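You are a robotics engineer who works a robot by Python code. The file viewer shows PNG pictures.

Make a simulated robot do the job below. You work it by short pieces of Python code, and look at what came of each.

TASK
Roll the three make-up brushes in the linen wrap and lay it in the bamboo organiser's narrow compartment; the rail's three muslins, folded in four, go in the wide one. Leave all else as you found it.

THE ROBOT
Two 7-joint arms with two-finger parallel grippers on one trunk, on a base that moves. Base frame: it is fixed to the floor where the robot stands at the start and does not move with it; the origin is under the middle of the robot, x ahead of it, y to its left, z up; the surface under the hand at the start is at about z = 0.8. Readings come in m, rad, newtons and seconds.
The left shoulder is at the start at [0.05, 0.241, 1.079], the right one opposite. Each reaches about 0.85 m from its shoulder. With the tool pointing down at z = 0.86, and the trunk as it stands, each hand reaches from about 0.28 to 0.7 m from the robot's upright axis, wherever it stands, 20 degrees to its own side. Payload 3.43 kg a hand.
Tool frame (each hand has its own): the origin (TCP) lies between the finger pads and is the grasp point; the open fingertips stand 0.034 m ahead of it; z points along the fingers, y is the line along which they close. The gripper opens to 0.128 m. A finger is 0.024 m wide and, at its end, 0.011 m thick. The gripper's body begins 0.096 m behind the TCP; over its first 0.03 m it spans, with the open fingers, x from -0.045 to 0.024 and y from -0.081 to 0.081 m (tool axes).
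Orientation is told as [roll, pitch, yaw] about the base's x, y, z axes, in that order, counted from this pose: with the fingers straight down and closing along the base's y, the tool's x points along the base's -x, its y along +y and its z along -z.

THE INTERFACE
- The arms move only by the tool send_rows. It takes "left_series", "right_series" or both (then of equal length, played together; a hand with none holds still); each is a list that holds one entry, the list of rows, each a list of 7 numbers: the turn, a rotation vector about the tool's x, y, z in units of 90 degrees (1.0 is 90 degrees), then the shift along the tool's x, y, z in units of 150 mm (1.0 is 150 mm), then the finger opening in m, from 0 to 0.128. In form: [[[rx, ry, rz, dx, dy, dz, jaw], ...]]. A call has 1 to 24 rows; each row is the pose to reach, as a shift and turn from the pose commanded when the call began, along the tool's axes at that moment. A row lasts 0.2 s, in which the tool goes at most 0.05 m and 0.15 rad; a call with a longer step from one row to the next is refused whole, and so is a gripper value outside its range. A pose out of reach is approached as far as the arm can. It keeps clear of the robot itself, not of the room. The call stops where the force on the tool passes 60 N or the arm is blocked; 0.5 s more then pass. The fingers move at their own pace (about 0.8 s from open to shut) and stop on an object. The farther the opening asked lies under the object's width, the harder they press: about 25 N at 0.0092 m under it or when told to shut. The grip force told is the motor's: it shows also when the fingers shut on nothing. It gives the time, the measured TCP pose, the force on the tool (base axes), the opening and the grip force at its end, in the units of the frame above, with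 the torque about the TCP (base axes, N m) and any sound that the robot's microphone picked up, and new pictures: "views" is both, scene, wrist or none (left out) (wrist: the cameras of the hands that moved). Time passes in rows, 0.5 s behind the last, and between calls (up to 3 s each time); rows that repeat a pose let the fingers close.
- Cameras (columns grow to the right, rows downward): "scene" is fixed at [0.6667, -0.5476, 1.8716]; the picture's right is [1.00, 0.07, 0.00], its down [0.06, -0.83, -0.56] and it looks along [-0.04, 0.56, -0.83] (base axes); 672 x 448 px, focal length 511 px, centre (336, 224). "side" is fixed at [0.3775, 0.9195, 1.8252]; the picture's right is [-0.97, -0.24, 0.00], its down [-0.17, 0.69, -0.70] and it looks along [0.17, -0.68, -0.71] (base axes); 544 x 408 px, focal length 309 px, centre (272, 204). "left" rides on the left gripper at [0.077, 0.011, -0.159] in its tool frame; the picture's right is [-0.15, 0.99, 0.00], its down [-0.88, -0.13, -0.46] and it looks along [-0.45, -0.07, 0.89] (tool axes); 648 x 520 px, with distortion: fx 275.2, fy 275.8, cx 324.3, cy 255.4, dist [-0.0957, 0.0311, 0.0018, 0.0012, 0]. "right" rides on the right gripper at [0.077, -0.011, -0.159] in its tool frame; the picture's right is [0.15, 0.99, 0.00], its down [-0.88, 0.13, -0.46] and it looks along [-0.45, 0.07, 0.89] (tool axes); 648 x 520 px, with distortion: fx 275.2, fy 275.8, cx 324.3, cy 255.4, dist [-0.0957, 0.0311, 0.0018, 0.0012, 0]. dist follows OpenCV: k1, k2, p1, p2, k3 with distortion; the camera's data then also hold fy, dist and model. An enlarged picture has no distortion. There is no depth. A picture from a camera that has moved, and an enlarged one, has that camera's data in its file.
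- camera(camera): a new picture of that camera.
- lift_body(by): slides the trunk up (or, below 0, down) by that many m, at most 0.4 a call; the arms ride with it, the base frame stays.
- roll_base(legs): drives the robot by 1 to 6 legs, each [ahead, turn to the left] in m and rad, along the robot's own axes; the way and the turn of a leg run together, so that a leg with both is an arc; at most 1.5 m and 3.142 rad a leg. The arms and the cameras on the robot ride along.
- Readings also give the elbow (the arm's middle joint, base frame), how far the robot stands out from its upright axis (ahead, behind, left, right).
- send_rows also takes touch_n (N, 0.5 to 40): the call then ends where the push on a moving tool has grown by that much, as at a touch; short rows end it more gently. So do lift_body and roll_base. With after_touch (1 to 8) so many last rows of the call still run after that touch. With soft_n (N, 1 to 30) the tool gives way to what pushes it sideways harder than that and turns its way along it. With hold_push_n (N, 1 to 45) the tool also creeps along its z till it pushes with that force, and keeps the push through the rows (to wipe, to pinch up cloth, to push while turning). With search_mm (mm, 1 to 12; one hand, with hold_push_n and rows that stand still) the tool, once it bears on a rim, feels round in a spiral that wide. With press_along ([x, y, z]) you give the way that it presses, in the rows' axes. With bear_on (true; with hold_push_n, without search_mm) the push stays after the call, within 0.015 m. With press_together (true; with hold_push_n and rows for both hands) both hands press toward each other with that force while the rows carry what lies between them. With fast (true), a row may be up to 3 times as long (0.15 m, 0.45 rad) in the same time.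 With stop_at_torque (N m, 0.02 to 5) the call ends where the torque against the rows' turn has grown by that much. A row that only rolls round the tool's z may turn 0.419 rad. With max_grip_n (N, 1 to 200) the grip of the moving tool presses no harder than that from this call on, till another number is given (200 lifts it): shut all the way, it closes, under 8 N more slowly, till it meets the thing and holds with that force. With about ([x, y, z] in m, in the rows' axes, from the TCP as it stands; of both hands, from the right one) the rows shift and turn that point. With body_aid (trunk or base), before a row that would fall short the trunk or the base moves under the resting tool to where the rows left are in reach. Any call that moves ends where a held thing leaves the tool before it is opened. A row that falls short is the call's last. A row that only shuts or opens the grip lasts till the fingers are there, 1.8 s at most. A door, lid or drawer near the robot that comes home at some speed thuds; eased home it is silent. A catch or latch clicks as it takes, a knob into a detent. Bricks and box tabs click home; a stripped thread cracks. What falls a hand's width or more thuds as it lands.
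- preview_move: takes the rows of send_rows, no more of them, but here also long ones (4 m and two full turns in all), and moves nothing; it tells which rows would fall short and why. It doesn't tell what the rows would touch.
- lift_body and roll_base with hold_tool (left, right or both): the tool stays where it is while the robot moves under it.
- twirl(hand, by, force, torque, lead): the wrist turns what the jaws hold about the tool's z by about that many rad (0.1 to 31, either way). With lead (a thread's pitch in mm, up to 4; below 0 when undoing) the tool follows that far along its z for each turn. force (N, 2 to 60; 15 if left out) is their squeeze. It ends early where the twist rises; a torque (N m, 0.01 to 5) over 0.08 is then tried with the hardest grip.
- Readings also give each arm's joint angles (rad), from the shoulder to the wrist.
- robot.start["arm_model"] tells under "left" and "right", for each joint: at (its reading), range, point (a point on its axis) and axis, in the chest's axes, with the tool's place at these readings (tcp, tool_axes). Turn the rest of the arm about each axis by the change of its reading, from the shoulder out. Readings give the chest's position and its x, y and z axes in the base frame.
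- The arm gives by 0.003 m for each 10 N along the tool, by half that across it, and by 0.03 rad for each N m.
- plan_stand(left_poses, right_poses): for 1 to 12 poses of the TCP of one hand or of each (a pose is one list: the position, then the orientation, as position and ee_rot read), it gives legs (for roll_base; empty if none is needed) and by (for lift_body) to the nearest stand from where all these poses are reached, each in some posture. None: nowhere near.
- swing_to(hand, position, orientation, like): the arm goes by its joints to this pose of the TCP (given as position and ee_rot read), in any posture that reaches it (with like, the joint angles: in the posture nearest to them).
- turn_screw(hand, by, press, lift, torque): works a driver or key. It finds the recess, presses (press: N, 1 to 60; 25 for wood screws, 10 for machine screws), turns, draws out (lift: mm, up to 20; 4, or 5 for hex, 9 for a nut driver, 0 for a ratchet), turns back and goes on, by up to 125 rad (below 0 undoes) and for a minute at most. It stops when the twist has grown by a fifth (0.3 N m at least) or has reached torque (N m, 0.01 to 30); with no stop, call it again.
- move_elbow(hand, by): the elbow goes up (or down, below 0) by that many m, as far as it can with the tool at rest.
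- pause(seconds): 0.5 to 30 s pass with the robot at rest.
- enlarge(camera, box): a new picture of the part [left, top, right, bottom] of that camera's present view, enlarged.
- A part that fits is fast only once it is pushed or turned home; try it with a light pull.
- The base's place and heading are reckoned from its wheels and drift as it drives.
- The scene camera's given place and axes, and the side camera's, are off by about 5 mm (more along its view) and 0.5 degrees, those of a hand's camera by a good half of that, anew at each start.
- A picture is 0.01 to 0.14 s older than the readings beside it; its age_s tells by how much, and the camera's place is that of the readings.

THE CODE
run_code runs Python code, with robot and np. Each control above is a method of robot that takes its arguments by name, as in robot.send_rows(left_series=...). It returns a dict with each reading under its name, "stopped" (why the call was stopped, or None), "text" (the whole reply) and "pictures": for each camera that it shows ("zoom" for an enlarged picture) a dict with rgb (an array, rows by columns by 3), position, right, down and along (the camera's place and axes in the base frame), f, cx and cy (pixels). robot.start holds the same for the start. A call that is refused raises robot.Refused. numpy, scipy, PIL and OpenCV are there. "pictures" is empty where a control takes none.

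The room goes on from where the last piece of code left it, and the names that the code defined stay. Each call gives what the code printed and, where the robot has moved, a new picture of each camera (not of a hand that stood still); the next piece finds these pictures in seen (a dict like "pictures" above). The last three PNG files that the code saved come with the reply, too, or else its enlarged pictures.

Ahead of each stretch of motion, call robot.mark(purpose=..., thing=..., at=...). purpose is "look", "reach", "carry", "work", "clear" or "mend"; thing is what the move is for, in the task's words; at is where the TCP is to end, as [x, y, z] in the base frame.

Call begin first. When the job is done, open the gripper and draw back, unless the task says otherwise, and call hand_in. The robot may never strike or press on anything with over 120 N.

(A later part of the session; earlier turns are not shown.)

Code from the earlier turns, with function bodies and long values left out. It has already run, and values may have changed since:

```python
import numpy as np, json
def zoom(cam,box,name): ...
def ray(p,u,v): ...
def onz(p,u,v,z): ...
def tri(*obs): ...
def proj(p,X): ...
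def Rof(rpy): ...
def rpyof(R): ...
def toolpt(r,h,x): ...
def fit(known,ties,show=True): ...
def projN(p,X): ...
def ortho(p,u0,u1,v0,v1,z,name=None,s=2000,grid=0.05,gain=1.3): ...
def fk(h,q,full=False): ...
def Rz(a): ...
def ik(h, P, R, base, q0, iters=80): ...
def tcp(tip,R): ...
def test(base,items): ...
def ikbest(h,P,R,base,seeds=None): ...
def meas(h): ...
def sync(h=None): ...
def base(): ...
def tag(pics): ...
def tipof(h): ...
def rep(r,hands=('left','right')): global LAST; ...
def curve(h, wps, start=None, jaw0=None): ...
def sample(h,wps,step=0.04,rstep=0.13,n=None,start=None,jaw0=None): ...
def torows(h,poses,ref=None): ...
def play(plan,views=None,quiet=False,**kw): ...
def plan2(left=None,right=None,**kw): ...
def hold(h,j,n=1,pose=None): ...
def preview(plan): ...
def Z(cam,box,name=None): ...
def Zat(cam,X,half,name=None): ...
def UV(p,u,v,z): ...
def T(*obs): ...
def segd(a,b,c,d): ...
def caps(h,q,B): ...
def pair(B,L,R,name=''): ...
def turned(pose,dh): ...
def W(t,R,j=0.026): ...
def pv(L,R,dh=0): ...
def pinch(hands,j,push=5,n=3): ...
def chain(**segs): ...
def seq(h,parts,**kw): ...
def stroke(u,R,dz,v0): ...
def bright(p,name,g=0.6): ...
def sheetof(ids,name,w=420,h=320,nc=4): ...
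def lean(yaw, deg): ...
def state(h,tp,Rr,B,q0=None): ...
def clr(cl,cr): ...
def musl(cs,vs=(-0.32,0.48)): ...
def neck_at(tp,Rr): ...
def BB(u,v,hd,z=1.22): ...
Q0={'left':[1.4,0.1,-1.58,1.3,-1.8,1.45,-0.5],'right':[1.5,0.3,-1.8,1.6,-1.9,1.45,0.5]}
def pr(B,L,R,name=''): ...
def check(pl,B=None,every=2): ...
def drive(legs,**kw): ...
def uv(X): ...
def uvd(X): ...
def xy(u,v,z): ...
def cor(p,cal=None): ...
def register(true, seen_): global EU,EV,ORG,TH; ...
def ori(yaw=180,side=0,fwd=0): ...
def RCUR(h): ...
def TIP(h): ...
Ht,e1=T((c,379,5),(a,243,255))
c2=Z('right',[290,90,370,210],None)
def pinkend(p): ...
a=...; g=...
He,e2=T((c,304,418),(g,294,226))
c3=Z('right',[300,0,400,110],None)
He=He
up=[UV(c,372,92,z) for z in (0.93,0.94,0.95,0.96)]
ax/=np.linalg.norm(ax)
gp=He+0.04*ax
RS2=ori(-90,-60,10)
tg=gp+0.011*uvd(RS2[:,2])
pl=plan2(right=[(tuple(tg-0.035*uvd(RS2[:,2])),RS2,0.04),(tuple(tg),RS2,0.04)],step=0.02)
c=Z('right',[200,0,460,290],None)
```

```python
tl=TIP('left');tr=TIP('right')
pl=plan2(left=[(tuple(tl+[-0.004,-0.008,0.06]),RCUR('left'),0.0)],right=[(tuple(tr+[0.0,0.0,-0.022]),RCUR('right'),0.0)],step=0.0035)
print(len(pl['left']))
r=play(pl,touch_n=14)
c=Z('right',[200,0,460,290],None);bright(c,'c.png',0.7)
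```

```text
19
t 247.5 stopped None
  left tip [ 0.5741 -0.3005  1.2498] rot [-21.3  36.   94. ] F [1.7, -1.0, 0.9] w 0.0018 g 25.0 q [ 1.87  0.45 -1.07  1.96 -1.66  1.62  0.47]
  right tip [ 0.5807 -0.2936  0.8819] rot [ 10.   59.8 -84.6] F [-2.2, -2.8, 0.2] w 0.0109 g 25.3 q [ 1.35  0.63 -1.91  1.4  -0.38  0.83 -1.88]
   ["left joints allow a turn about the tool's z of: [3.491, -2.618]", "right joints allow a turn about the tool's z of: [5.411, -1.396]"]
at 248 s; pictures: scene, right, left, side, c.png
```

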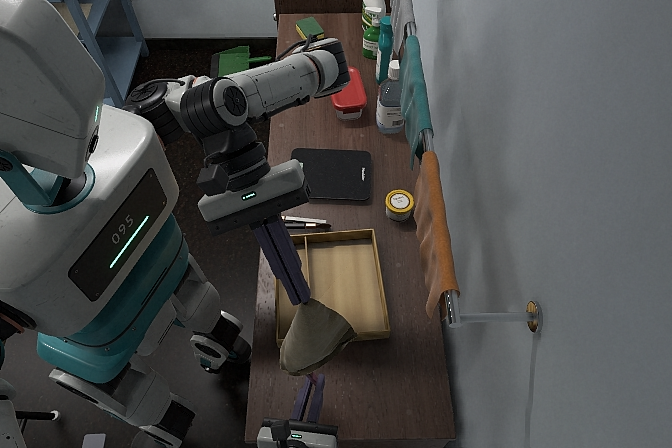

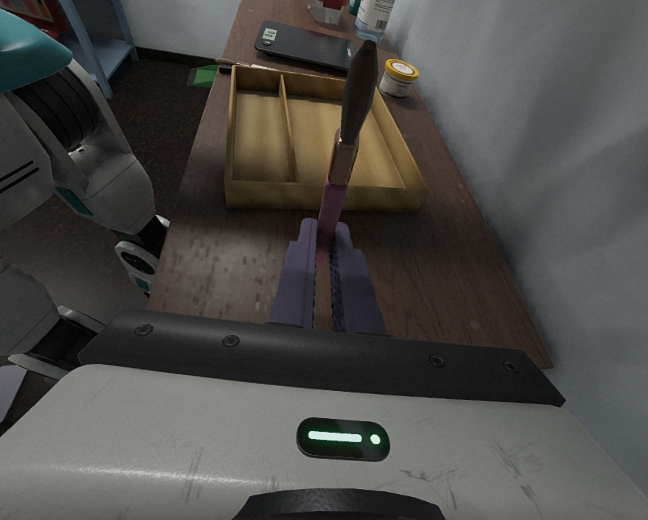

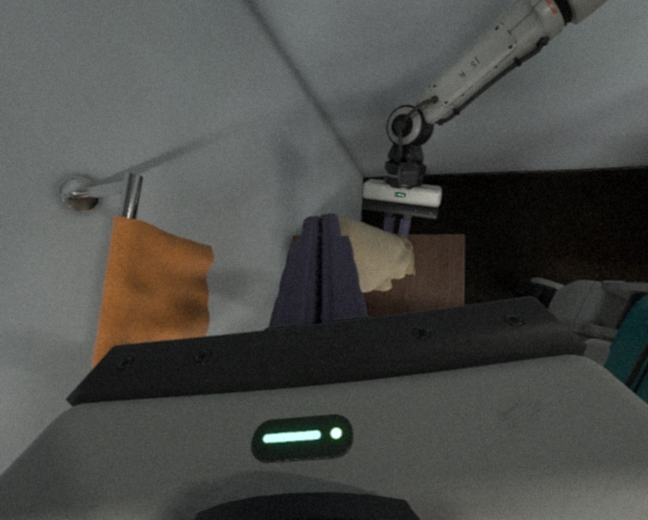

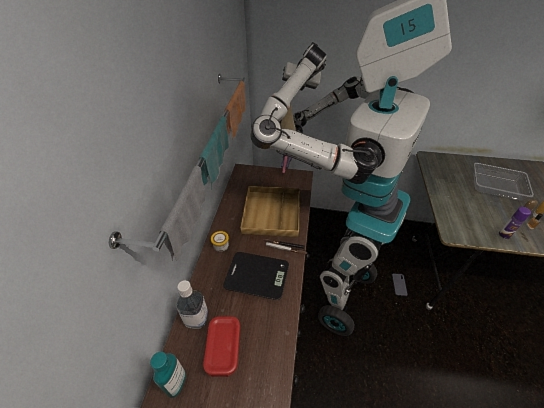

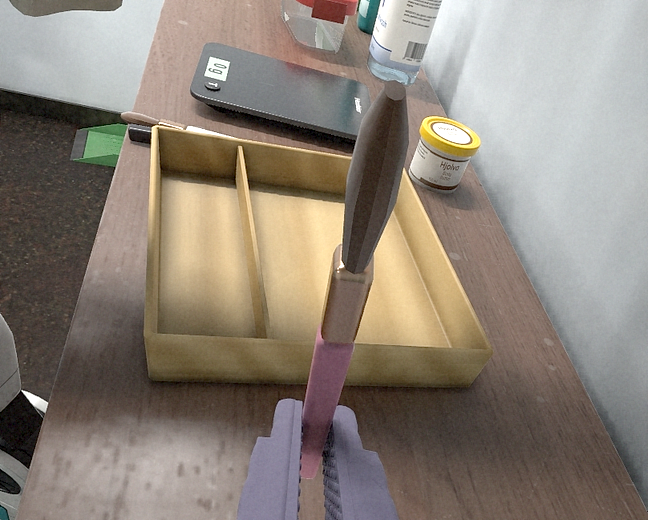

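```python
a=Z('scene',[270,280,370,420],None);bright(a,'a.png',0.7);g=Z('side',[262,140,312,180],None);bright(g,'g.png',0.7)
l=Z('left',[300,170,460,310],None);bright(l,'l.png',0.7)
o=pinkend(g);He,e2=T((c,309,472),(g,o[1],o[2]-3));print(He,e2)
P,R=meas('right');o_,d_=ray(cor(c),392,90);X=xy(*He)
ts=np.linspace(0.05,0.3,2000);k=np.argmin(np.abs(np.linalg.norm(o_+ts[:,None]*d_-X,axis=1)-0.168)+ (ts>0.2)*0);
dd=np.linalg.norm(o_+ts[:,None]*d_-X,axis=1);print(dd.min(),[(round(t,3),uv(o_+t*d_).round(3).tolist()) for t in ts[np.nonzero(np.diff(np.sign(dd-0.168)))[0]]])
```

```text
[ 0.5841 -0.299   0.8505] [0.0023, 0.0023]
0.15294764133917205 [(np.float64(0.105), [0.564, -0.319, 1.016]), (np.float64(0.244), [0.603, -0.191, 0.978])]
at 253 s; pictures: a.png, g.png, l.png
```

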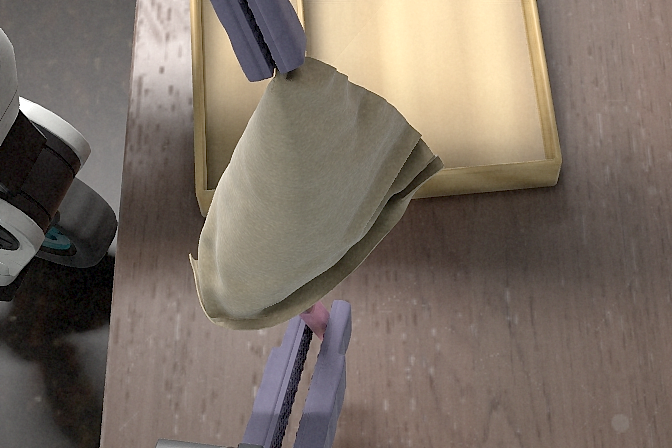

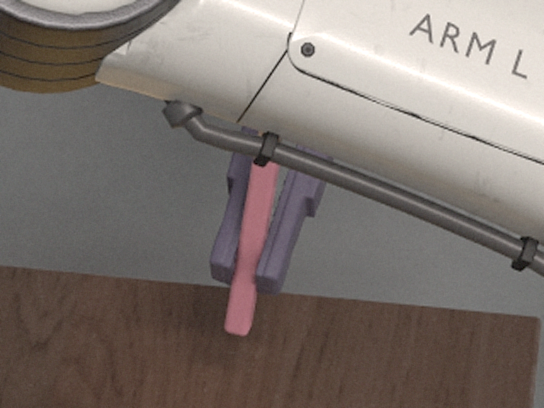

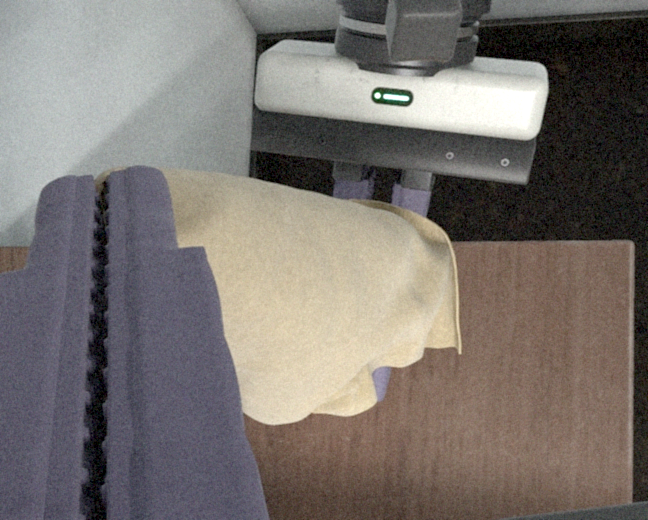

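```python
P,R=meas('right');axw=xy(0.564,-0.319,1.016)-xy(*He);axt=R.T@axw/np.linalg.norm(axw);het=R.T@(xy(*He)-P);print(axt,het)
ang=np.degrees(np.arctan2(-axt[2],axt[0]));print('lean',ang)
RP=ori(-90,ang+1.5,0);tp=np.array([0.735,-0.347,0.8095])
Pp=tcp(xy(*tp),RP);print('end',uv(Pp+RP@het),'head',uv(Pp+RP@(het+0.168*axt)))
pl=plan2(right=[((0.63,-0.315,0.875),ori(-90,-45,10),0.0),((0.70,-0.34,0.865),ori(-90,-5,10),0.0),((0.733,-0.347,0.84),ori(-90,ang-3,3),0.0),(tuple(tp),RP,0.0)],
         left=[((0.56,-0.24,1.26),RCUR('left'),0.0),((0.55,-0.12,1.25),ori(90,40,25),0.0),((0.55,-0.07,1.24),ori(90,40,25),0.0)],step=0.03,rstep=0.14)
check(pl);preview(pl)
```

```text
[ 0.792  -0.0135 -0.6104] [-0.0298  0.0014  0.0456]
lean 37.623408758352895
end [ 0.7364 -0.3774  0.8193] head [ 0.7342 -0.2095  0.8149]
N 14 clr 0.171 musl 0.127 0.014 err 0.000 0.205 margin 0.07 0.02 {'left': [2.04, 1.37, -0.96, 2.45, -1.15, 1.5, 0.25], 'right': [1.25, -0.3, -1.89, 0.35, -2.12, 1.6, -0.99]}
right hand would fall short: row 11, 12, 13, 14 (row 11: the arm would meet the robot's body; short by 0.012 m and 0.157 rad; no clear posture reaches the last pose from here; with body_aid the robot looks for a place from which the rows are in reach)
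at 256 s; pictures: scene, side
```

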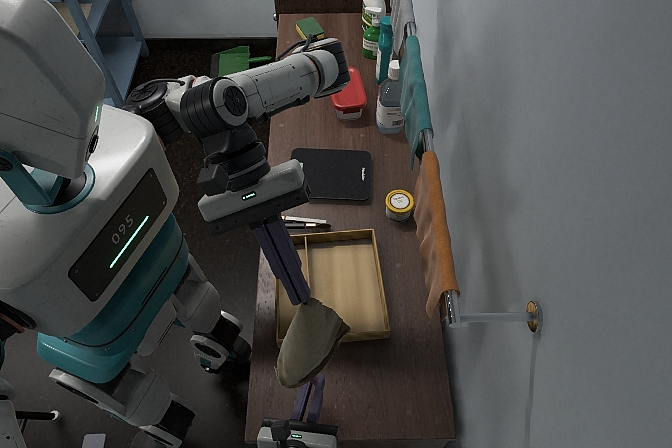

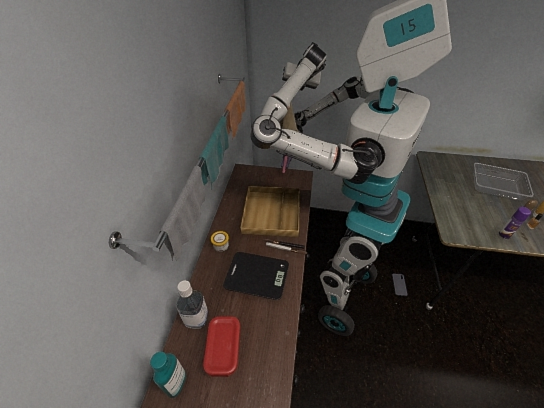

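```python
B=base()
for nm,tp_,R_ in [('fwd25',(0.72,-0.347,0.813),ori(-90,39,25)),('fwd35',(0.725,-0.347,0.815),ori(-90,39,35)),('yaw-60',(0.775,-0.35,0.81),lean(-60,39)),('yaw-40',(0.79,-0.34,0.81),lean(-40,39)),('yaw-20',(0.80,-0.33,0.81),lean(-20,39)),('near',(0.452,-0.347,0.81),ori(-90,39,0))]:
    q,e,mg,cs=state('right',tp_,R_,B,Q0['right']);Pp=tcp(xy(*tp_),R_)
    print(nm,round(e,3),q.round(2),'musl',round(musl(cs),3),'end',uv(Pp+R_@het).round(3),'head',uv(Pp+R_@(het+0.168*axt)).round(3))
```

```text
fwd25 0.0 [ 1.31 -0.24 -2.03  0.96 -2.34  1.4  -0.61] musl 0.151 end [ 0.726 -0.376  0.824] head [ 0.681 -0.215  0.812]
fwd35 0.0 [ 1.35 -0.16 -2.11  1.17 -2.49  1.34 -0.43] musl 0.187 end [ 0.733 -0.376  0.827] head [ 0.672 -0.22   0.808]
yaw-60 0.178 [ 1.17 -0.38 -1.91  0.05 -2.21  1.18 -1.53] musl 0.117 end [ 0.791 -0.376  0.82 ] head [ 0.706 -0.231  0.816]
yaw-40 0.0 [ 1.28 -0.3  -1.93  0.63 -2.27  1.09 -1.55] musl 0.107 end [ 0.814 -0.358  0.82 ] head [ 0.684 -0.252  0.816]
yaw-20 0.0 [ 1.32 -0.11 -1.93  0.9  -2.31  0.91 -1.74] musl 0.117 end [ 0.829 -0.339  0.82 ] head [ 0.671 -0.284  0.816]
near 0.0 [ 1.48 -0.11 -2.16  1.71 -1.81  1.7  -0.05] musl 0.258 end [ 0.453 -0.377  0.82 ] head [ 0.451 -0.21   0.816]
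at 256 s; pictures: none, as the robot has not moved
```

```python
RP=lean(-25,39);tp=np.array([0.812,-0.350,0.8098])
pl=plan2(right=[((0.635,-0.325,0.872),ori(-85,-48,20),0.0),((0.72,-0.345,0.868),ori(-55,-15,33),0.0),((0.80,-0.350,0.842),lean(-27,38),0.0),(tuple(tp),RP,0.0)],
         left=[((0.575,-0.24,1.265),RCUR('left'),0.0),((0.578,-0.15,1.26),ori(90,32,20),0.0),((0.58,-0.11,1.25),ori(90,30,20),0.0)],step=0.03,rstep=0.14)
check(pl);preview(pl)
print([uv(P_+R_@het).round(3)[2] for P_,R_,_ in pl['right']]);print([uv(P_+R_@(het+0.168*axt)).round(2).tolist() for P_,R_,_ in pl['right']])
```

```text
N 18 clr 0.190 musl 0.127 0.075 err 0.000 0.000 margin 0.33 0.24 {'left': [2.22, 1.07, -1.28, 2.18, -1.18, 1.57, 0.18], 'right': [1.31, -0.17, -1.92, 0.75, -2.27, 0.91, -1.76]}
every row is in reach
[np.float64(0.848), np.float64(0.844), np.float64(0.844), np.float64(0.846), np.float64(0.848), np.float64(0.851), np.float64(0.854), np.float64(0.857), np.float64(0.86), np.float64(0.863), np.float64(0.864), np.float64(0.864), np.float64(0.863), np.float64(0.861), np.float64(0.857), np.float64(0.852), np.float64(0.83), np.float64(0.82)]
[[0.57, -0.32, 1.01], [0.59, -0.32, 1.01], [0.6, -0.31, 1.0], [0.6, -0.31, 1.0], [0.6, -0.3, 0.99], [0.61, -0.29, 0.98], [0.61, -0.29, 0.97], [0.61, -0.28, 0.96], [0.62, -0.28, 0.94], [0.62, -0.27, 0.93], [0.63, -0.27, 0.92], [0.64, -0.27, 0.91], [0.65, -0.28, 0.9], [0.66, -0.28, 0.88], [0.67, -0.28, 0.87], [0.68, -0.29, 0.85], [0.68, -0.29, 0.83], [0.69, -0.29, 0.82]]
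at 256 s; pictures: scene, side
```

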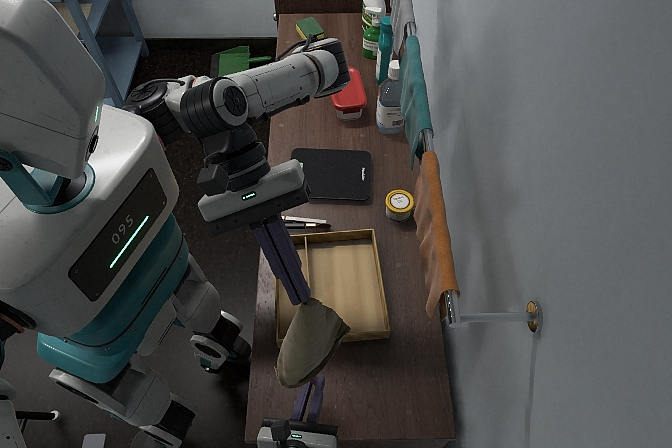

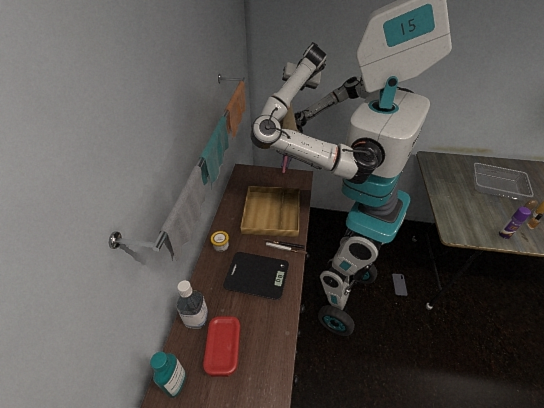

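```python
RP=lean(-25,41.5);tp=np.array([0.810,-0.350,0.8102])
pl=plan2(right=[((0.635,-0.325,0.872),ori(-85,-48,20),0.0),((0.72,-0.345,0.868),ori(-55,-15,33),0.0),((0.798,-0.350,0.842),lean(-27,39),0.0),(tuple(tp),RP,0.0)],step=0.03,rstep=0.14)
pl['left']=sample('left',[((0.575,-0.24,1.268),RCUR('left'),0.0),((0.578,-0.15,1.26),ori(90,32,20),0.0),((0.58,-0.11,1.25),ori(90,30,20),0.0)],n=10)
pl['right']=hold('right',0.0,2)+pl['right']
pl['right']+=hold('right',0.026,3,pl['right'][-1][:2])
robot.mark(purpose='mend',thing='pink make-up brush',at=list(map(float,tcp(xy(*tp),RP))))
r=play(pl)
robot.mark(purpose='clear',thing='pink make-up brush',at=list(map(float,tcp(xy(0.72,-0.37,0.90),ori(-50,-20,35)))))
r=play(plan2(right=[((0.80,-0.348,0.84),RP,0.03),((0.72,-0.37,0.90),ori(-50,-20,35),0.04)],step=0.035))
a=Z('scene',[250,150,370,290],None);bright(a,'a.png',0.7);g=Z('side',[240,110,340,210],None);bright(g,'g.png',0.7)
l=Z('left',[240,150,480,342],None);bright(l,'l.png',0.7)
```

```text
t 260.8 stopped None
  right tip [ 0.8094 -0.3504  0.8105] rot [  0.  -41.5 -19.5] F [1.5, -1.7, -0.4] w 0.0259 g 0.1 q [ 1.44 -0.22 -2.27  0.82 -2.08  0.79 -1.55]
  left tip [ 0.5799 -0.1101  1.2504] rot [-19.9  29.8  95.5] F [1.9, -0.7, 0.5] w 0.0018 g 25.1 q [ 1.84  0.95 -0.81  2.18 -1.29  1.81  0.26]
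   ['left_mean force: [1.94, -0.64, 0.51]', 'right_mean force: [1.48, -1.81, -0.42]', "left joints allow a turn about the tool's z of: [3.316, -2.793]", "right joints allow a turn about the tool's z of: [4.887, -1.396]"]
t 263.6 stopped None
  right tip [ 0.7195 -0.3702  0.8999] rot [ 39.5  -4.9 -52.8] F [0.7, -2.2, -1.4] w 0.0398 g 0.0 q [ 1.5   0.52 -1.82  1.52 -1.81  0.6  -1.43]
   ["right joints allow a turn about the tool's z of: [5.236, -1.571]"]
at 266 s; pictures: scene, right, left, side, a.png, g.png, l.png
```

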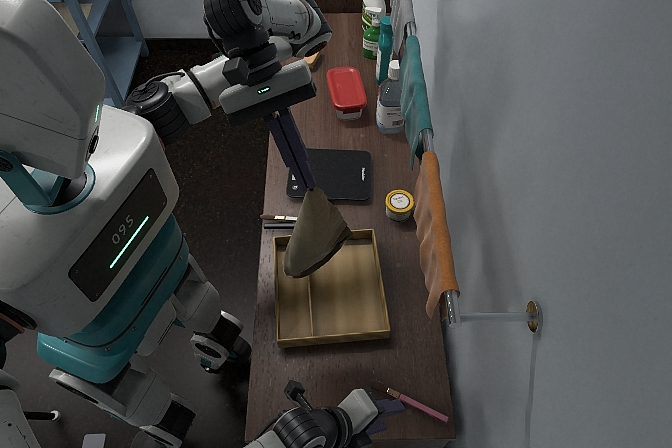

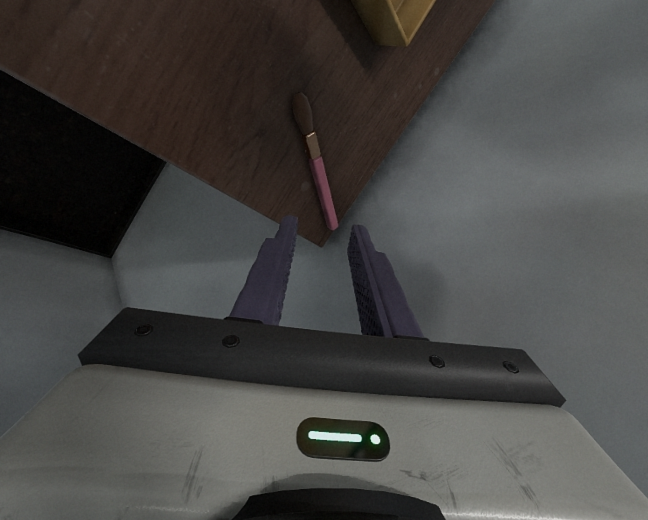

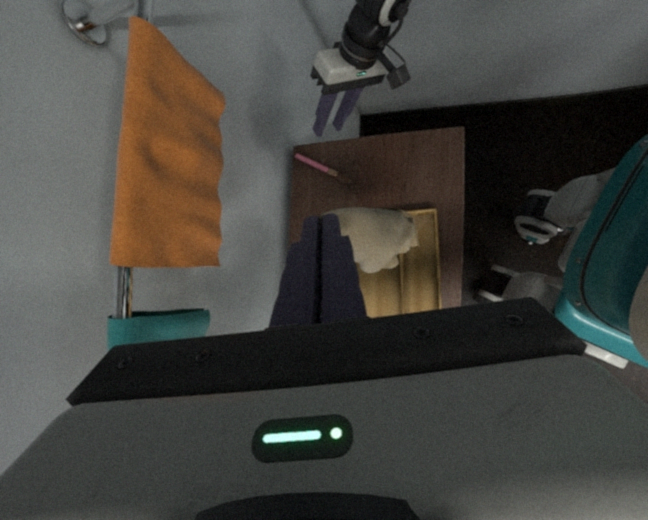

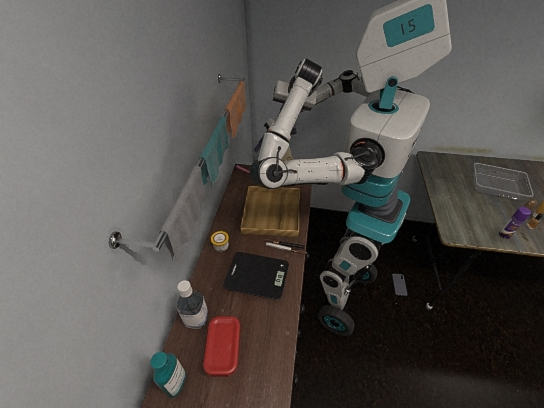

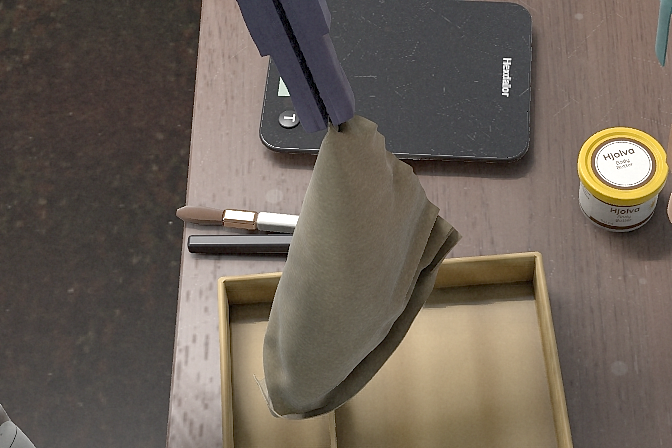

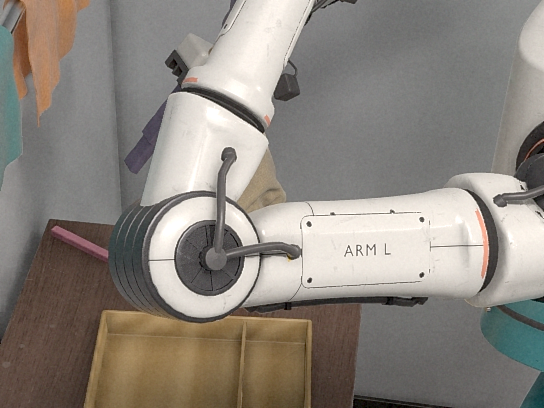

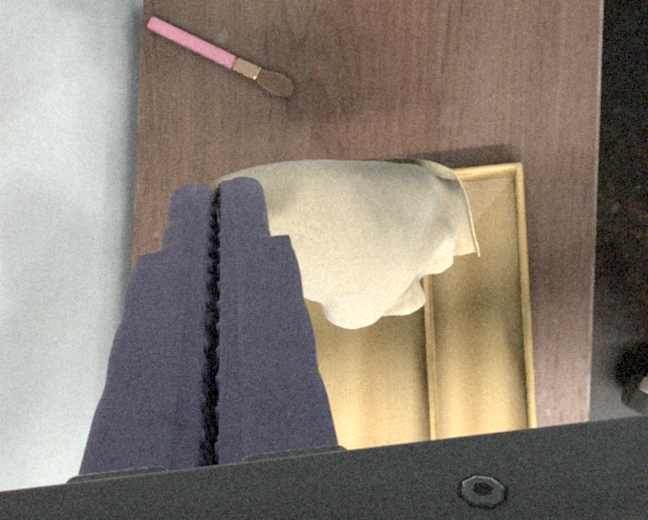

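```python
pl=plan2(left=[((0.575,-0.16,1.225),ori(130,28,17),0.0),((0.57,-0.20,1.20),ori(165,25,15),0.0)],
         right=[((0.62,-0.385,0.94),ori(-65,-42,27),0.04),((0.535,-0.36,0.99),ori(-80,-62,20),0.04)],step=0.03,rstep=0.11)
check(pl);preview(pl)
robot.mark(purpose='mend',thing='second corner of the linen wrap',at=list(map(float,pl['right'][-1][0])))
r=play(pl)
a=Z('scene',[260,220,380,350],None);bright(a,'a.png',0.7);g=Z('side',[250,105,330,185],None);bright(g,'g.png',0.7)
c=Z('right',[180,0,480,240],None);bright(c,'c.png',0.7)
```

```text
N 13 clr 0.243 musl 0.129 0.121 err 0.000 0.000 margin 0.34 0.71 {'left': [2.18, 0.76, -1.45, 2.09, -1.27, 1.44, 1.61], 'right': [0.81, 1.0, -0.94, 1.8, -0.96, 1.01, -1.55]}
every row is in reach
t 269.3 stopped None
  left tip [ 0.5697 -0.2002  1.2004] rot [ 21.9  19.9 177.7] F [1.5, 0.1, 1.8] w 0.0018 g 24.7 q [ 1.87  0.69 -1.09  2.09 -1.41  1.69  1.68]
  right tip [ 0.5353 -0.36    0.9903] rot [ 35.   57.1 -67.3] F [-1.5, -3.3, -1.4] w 0.0398 g 0.0 q [ 1.23  1.08 -1.49  1.8  -0.67  0.84 -1.74]
   ["left joints allow a turn about the tool's z of: [4.538, -1.396]", "right joints allow a turn about the tool's z of: [5.411, -1.396]"]
at 271 s; pictures: scene, right, left, side, a.png, g.png, c.png
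```

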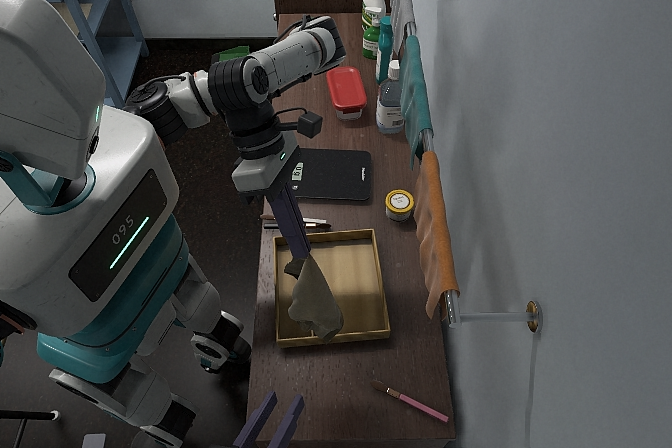

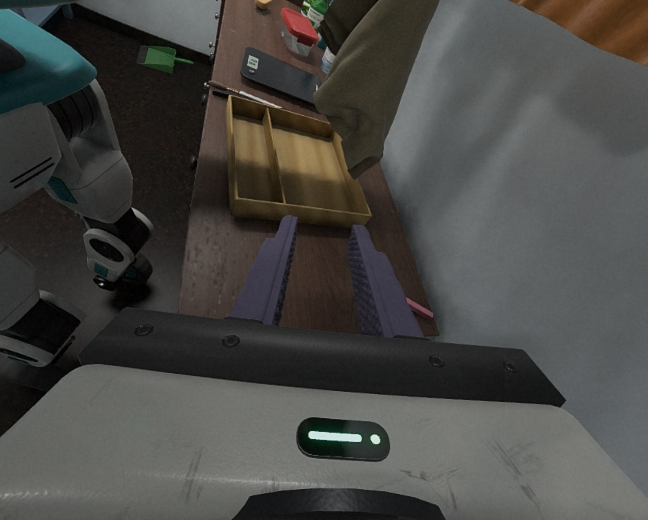

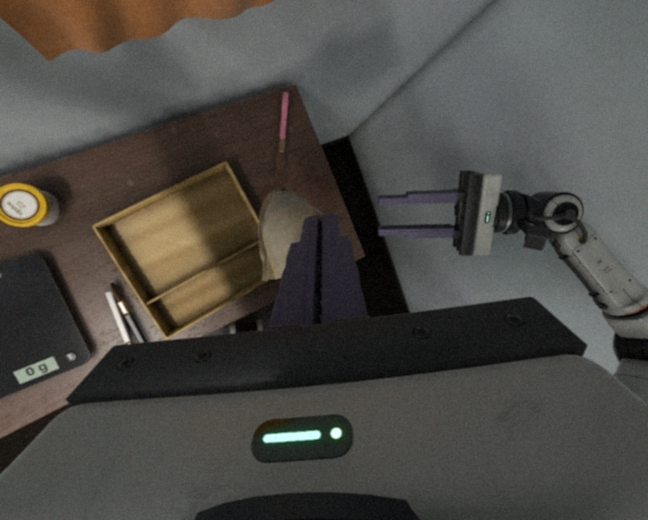

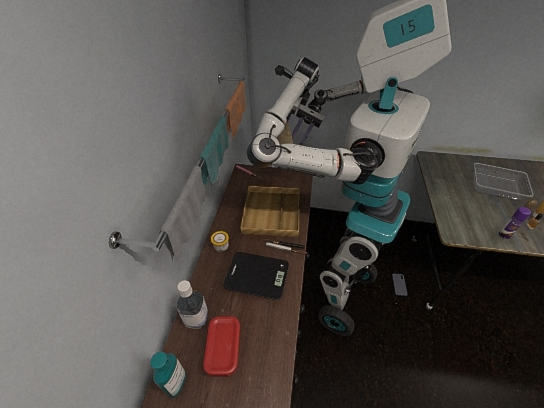

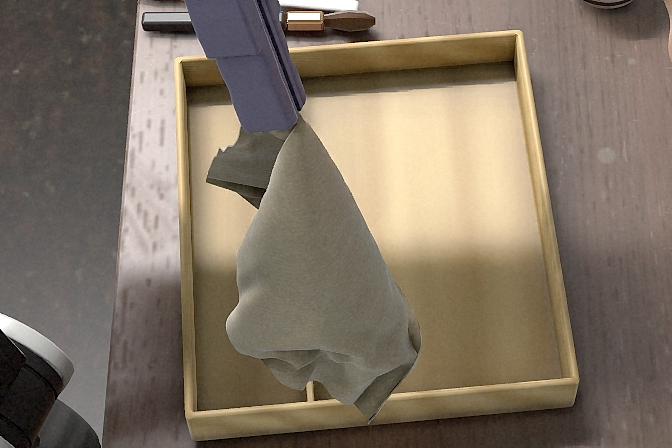

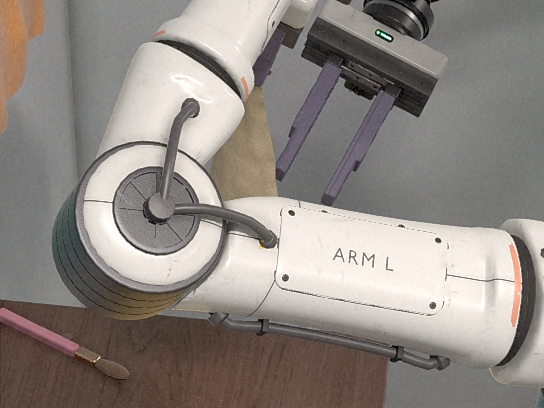

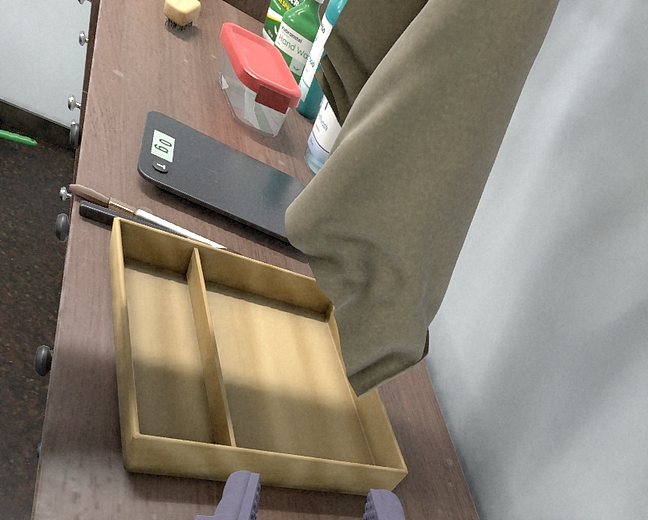

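```python
l=Z('left',[230,170,380,290],None);bright(l,'l.png',0.7)
a=Z('scene',[275,245,355,345],None);bright(a,'a.png',0.55)
c=Z('right',[280,0,450,190],None);bright(c,'c.png',0.55)
print(a['rgb'].shape,c['rgb'].shape)
```

```text
(448, 672, 3) (520, 648, 3)
at 275 s; pictures: l.png, a.png, c.png
```

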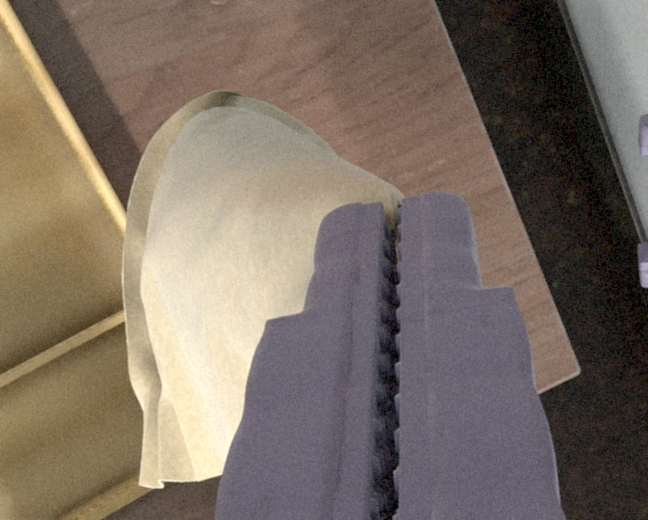

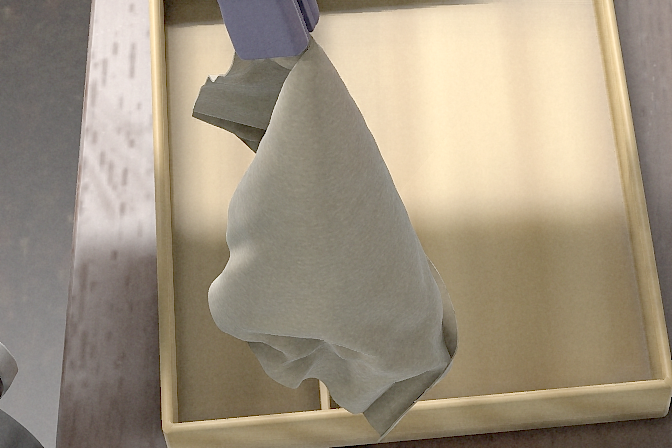

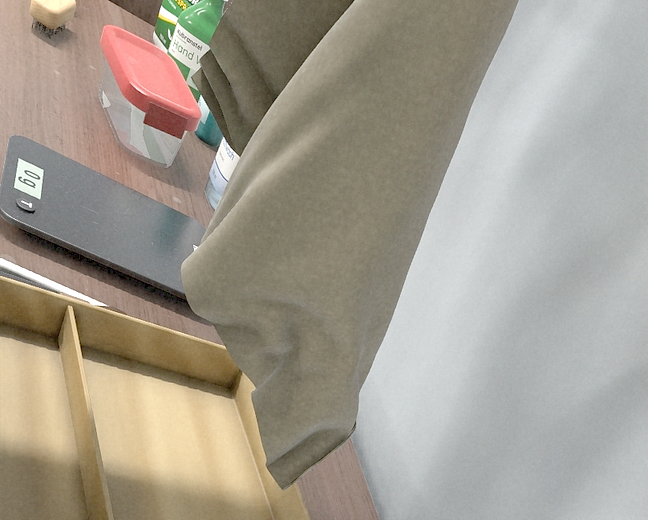

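```python
tl=tipof('left')
for nm,o in [('diag',((a,380,440),(c,285,488))),('diag hem root',((a,365,412),(c,266,468))),('bump',((a,210,300),(c,182,272))),('edge',((a,297,388),(c,254,390))),('edge2',((a,245,342),(c,213,326))),('far inner',((a,193,116),(c,193,80),(l,142,486))),('hem mid',((a,457,340),(c,355,428),(l,222,90)))]:
    X,e=T(*o);print(nm,X.round(3),e,round(np.linalg.norm(X-tl),3))
```

```text
diag [ 0.598 -0.26   0.971] [0.0004, 0.0004] 0.239
diag hem root [ 0.592 -0.247  0.969] [0.0002, 0.0002] 0.237
bump [ 0.531 -0.22   1.021] [0.0, 0.0] 0.185
edge [ 0.566 -0.251  1.004] [0.0004, 0.0004] 0.203
edge2 [ 0.545 -0.235  1.014] [0.0001, 0.0001] 0.191
far inner [ 0.528 -0.15   1.054] [0.0051, 0.0028, 0.0039] 0.16
hem mid [ 0.631 -0.227  0.99 ] [0.0016, 0.0018, 0.0004] 0.221
at 275 s; pictures: none, as the robot has not moved
```

```python
RL2=ori(165,25,22);RR2=ori(0,-15,45)
pl=plan2(left=[((0.61,-0.225,1.18),ori(165,25,18),0.0),((0.645,-0.29,1.14),RL2,0.0)],
         right=[((0.505,-0.345,1.005),ori(-55,-48,30),0.04),((0.52,-0.285,1.025),ori(-15,-24,42),0.04),((0.555,-0.25,1.03),RR2,0.04)],step=0.03,rstep=0.13)
check(pl);preview(pl)
```

```text
N 17 clr 0.081 musl 0.079 0.209 err 0.000 0.016 margin 0.43 0.02 {'left': [2.01, 0.51, -1.58, 1.89, -1.63, 1.33, 1.65], 'right': [1.66, 0.53, -1.67, 2.42, -2.37, 1.26, -1.37]}
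every row is in reach
at 275 s; pictures: scene, side
```

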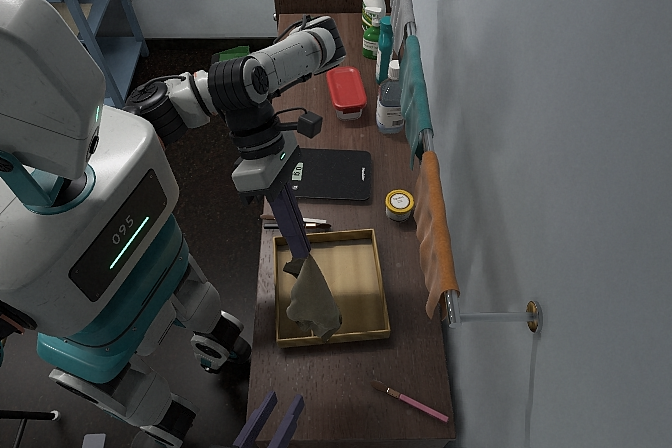

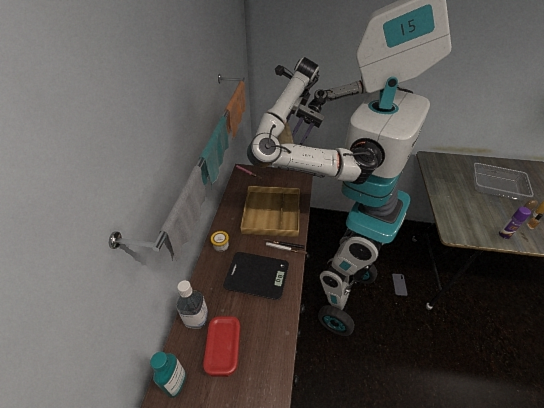

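```python
pl={'left':sample('left',[((0.62,-0.22,1.165),ori(165,25,18),0.0),((0.66,-0.285,1.105),RL2,0.0)],n=11),
    'right':sample('right',[((0.53,-0.35,0.985),ori(-55,-48,30),0.04),((0.545,-0.29,0.99),ori(-15,-24,42),0.04),((0.57,-0.245,0.992),RR2,0.04)],step=0.03,rstep=0.13)}
check(pl)
robot.mark(purpose='mend',thing='second corner of the linen wrap',at=list(map(float,pl['right'][-1][0])))
r=play(pl)
a=Z('scene',[290,290,400,400],None);bright(a,'a.png',0.6)
c=Z('right',[210,130,450,330],None);bright(c,'c.png',0.6)
l=Z('left',[200,170,420,346],None);bright(l,'l.png',0.7)
```

```text
N 17 clr 0.084 musl 0.055 0.222 err 0.000 0.000 margin 0.43 0.09 {'left': [1.92, 0.55, -1.59, 1.91, -1.72, 1.3, 1.65], 'right': [1.53, 0.5, -1.7, 2.35, -2.51, 1.25, -1.4]}
t 279.0 stopped None
  left tip [ 0.66   -0.285   1.1054] rot [  21.1   25.9 -179.8] F [0.6, -0.1, 0.9] w 0.0018 g 25.4 q [ 1.68  0.53 -1.32  1.92 -1.86  1.5   1.6 ]
  right tip [ 0.5698 -0.2453  0.9919] rot [ 20.8 -43.   -9.3] F [0.6, -3.7, -1.1] w 0.0398 g 0.1 q [ 1.57  0.49 -1.75  2.35 -2.5   1.22 -1.36]
   ["left joints allow a turn about the tool's z of: [4.538, -1.396]", "right joints allow a turn about the tool's z of: [5.236, -2.793]"]
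at 281 s; pictures: scene, right, left, side, a.png, c.png, l.png
```

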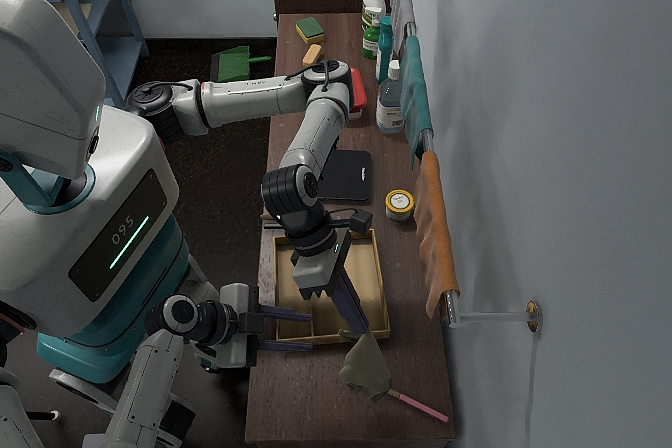

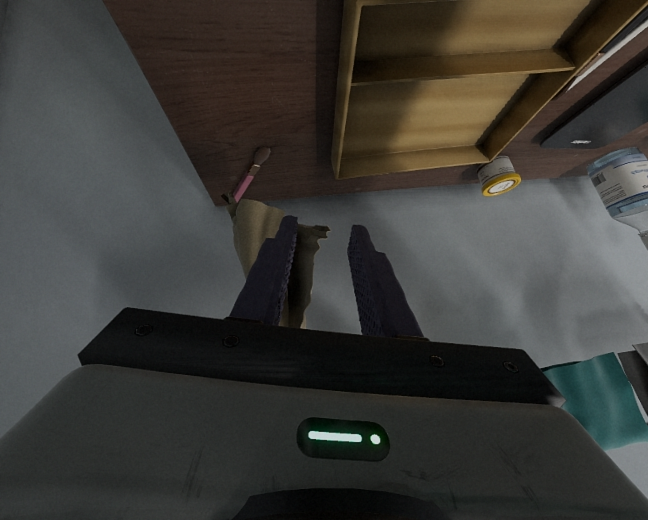

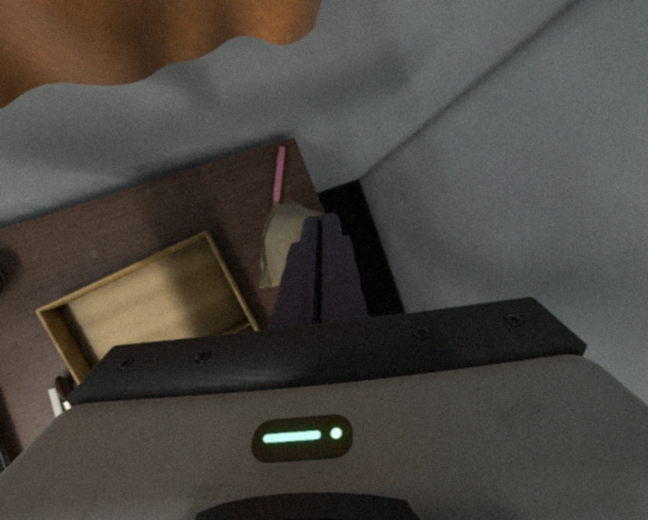

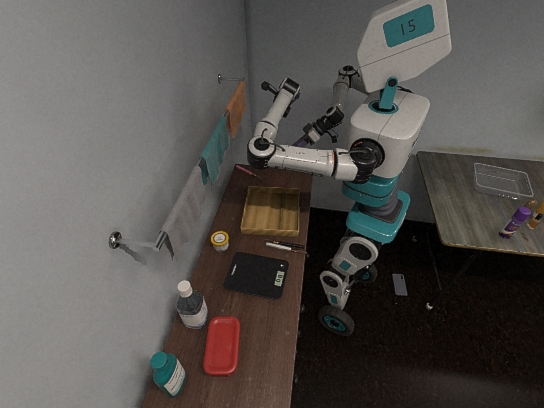

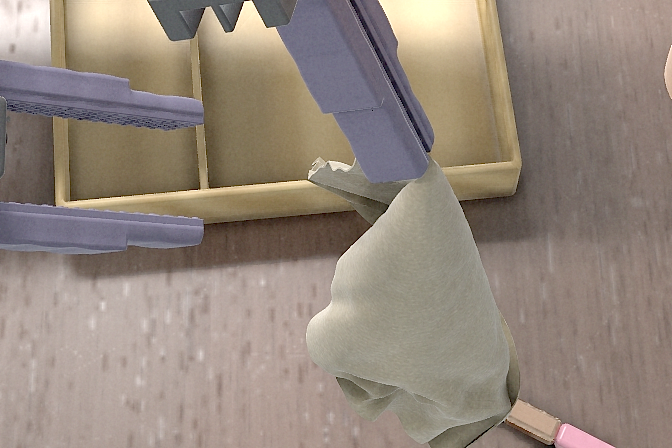

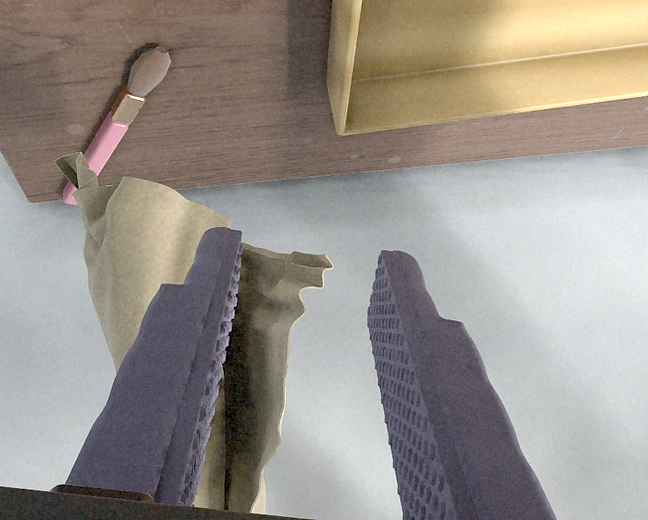

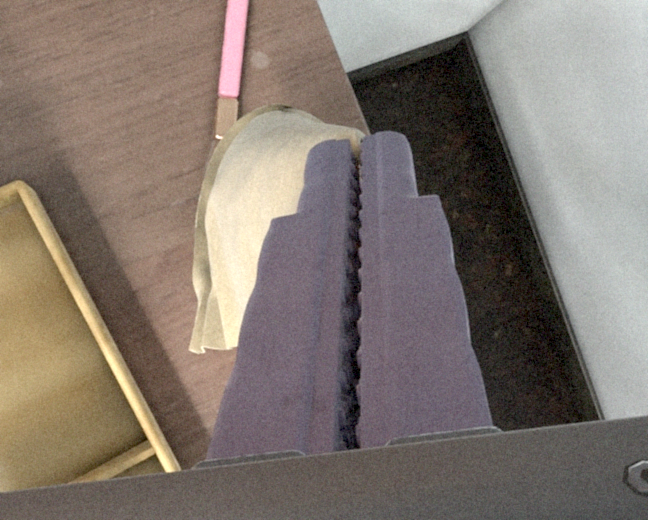

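```python
for nm,o in [('tip',((c,333,265),(a,322,158),(l,190,350))),('root',((c,293,255),(a,308,178))),('mid',((c,325,255),(l,205,350))),('edge pt',((c,303,318),(a,357,158))),('hem pt',((c,245,245),(a,372,225)))]:
    X,e=T(*o);print(nm,X.round(4),e,round(np.linalg.norm(X-tipof('left')),3))
c2=Z('right',[280,200,360,280],None);bright(c2,'c.png',0.6)
a2=Z('scene',[328,318,368,352],None);bright(a2,'a.png',0.6)
```

```text
tip [ 0.6274 -0.2285  0.9659] [0.0044, 0.0033, 0.0027] 0.154
root [ 0.6232 -0.2395  0.9622] [0.0004, 0.0004] 0.155
mid [ 0.6223 -0.2321  0.9643] [0.0043, 0.0043] 0.155
edge pt [ 0.6454 -0.2371  0.9807] [0.0003, 0.0003] 0.134
hem pt [ 0.6525 -0.255   0.9426] [0.0002, 0.0002] 0.166
at 284 s; pictures: c.png, a.png
```

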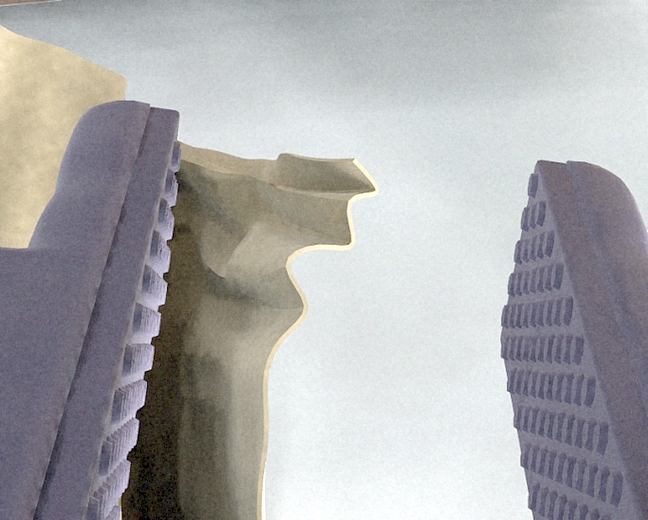

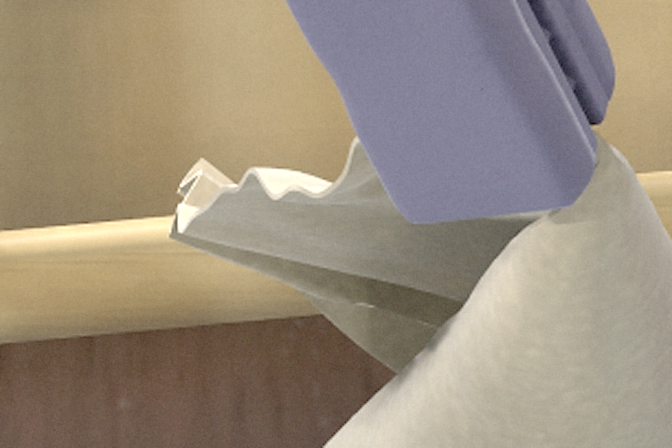

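```python
RR3=ori(-8,-6,50);tg=np.array([0.638,-0.2395,0.9545])
pl=plan2(right=[(tuple(tg-0.03*uvd(RR3[:,2])),RR3,0.038),(tuple(tg),RR3,0.038)],step=0.018)
pl['right']+=hold('right',0.0,2,pl['right'][-1][:2])
check(pl)
r=play(pl)
c=Z('right',[240,160,420,304],None);bright(c,'c.png',0.6)
a=Z('scene',[300,300,400,400],None);bright(a,'a.png',0.6)
```

```text
N 8 clr 0.080 musl 0.055 0.187 err 0.000 0.000 margin 0.60 0.20 {'left': [1.91, 0.55, -1.59, 1.91, -1.72, 1.3, 1.65], 'right': [1.57, 0.28, -1.89, 2.08, -2.66, 1.22, -1.22]}
t 286.7 stopped None
  right tip [ 0.6378 -0.2394  0.9543] rot [ 18.2 -47.8 -13.6] F [0.7, -4.1, -0.3] w 0.0017 g 25.3 q [ 1.48  0.3  -1.81  2.08 -2.68  1.26 -1.31]
   ['left_mean force: [0.89, 0.58, 0.7]', 'right_mean force: [0.72, -4.16, -0.34]', "right joints allow a turn about the tool's z of: [4.712, -2.618]"]
at 287 s; pictures: scene, right, side, c.png, a.png
```

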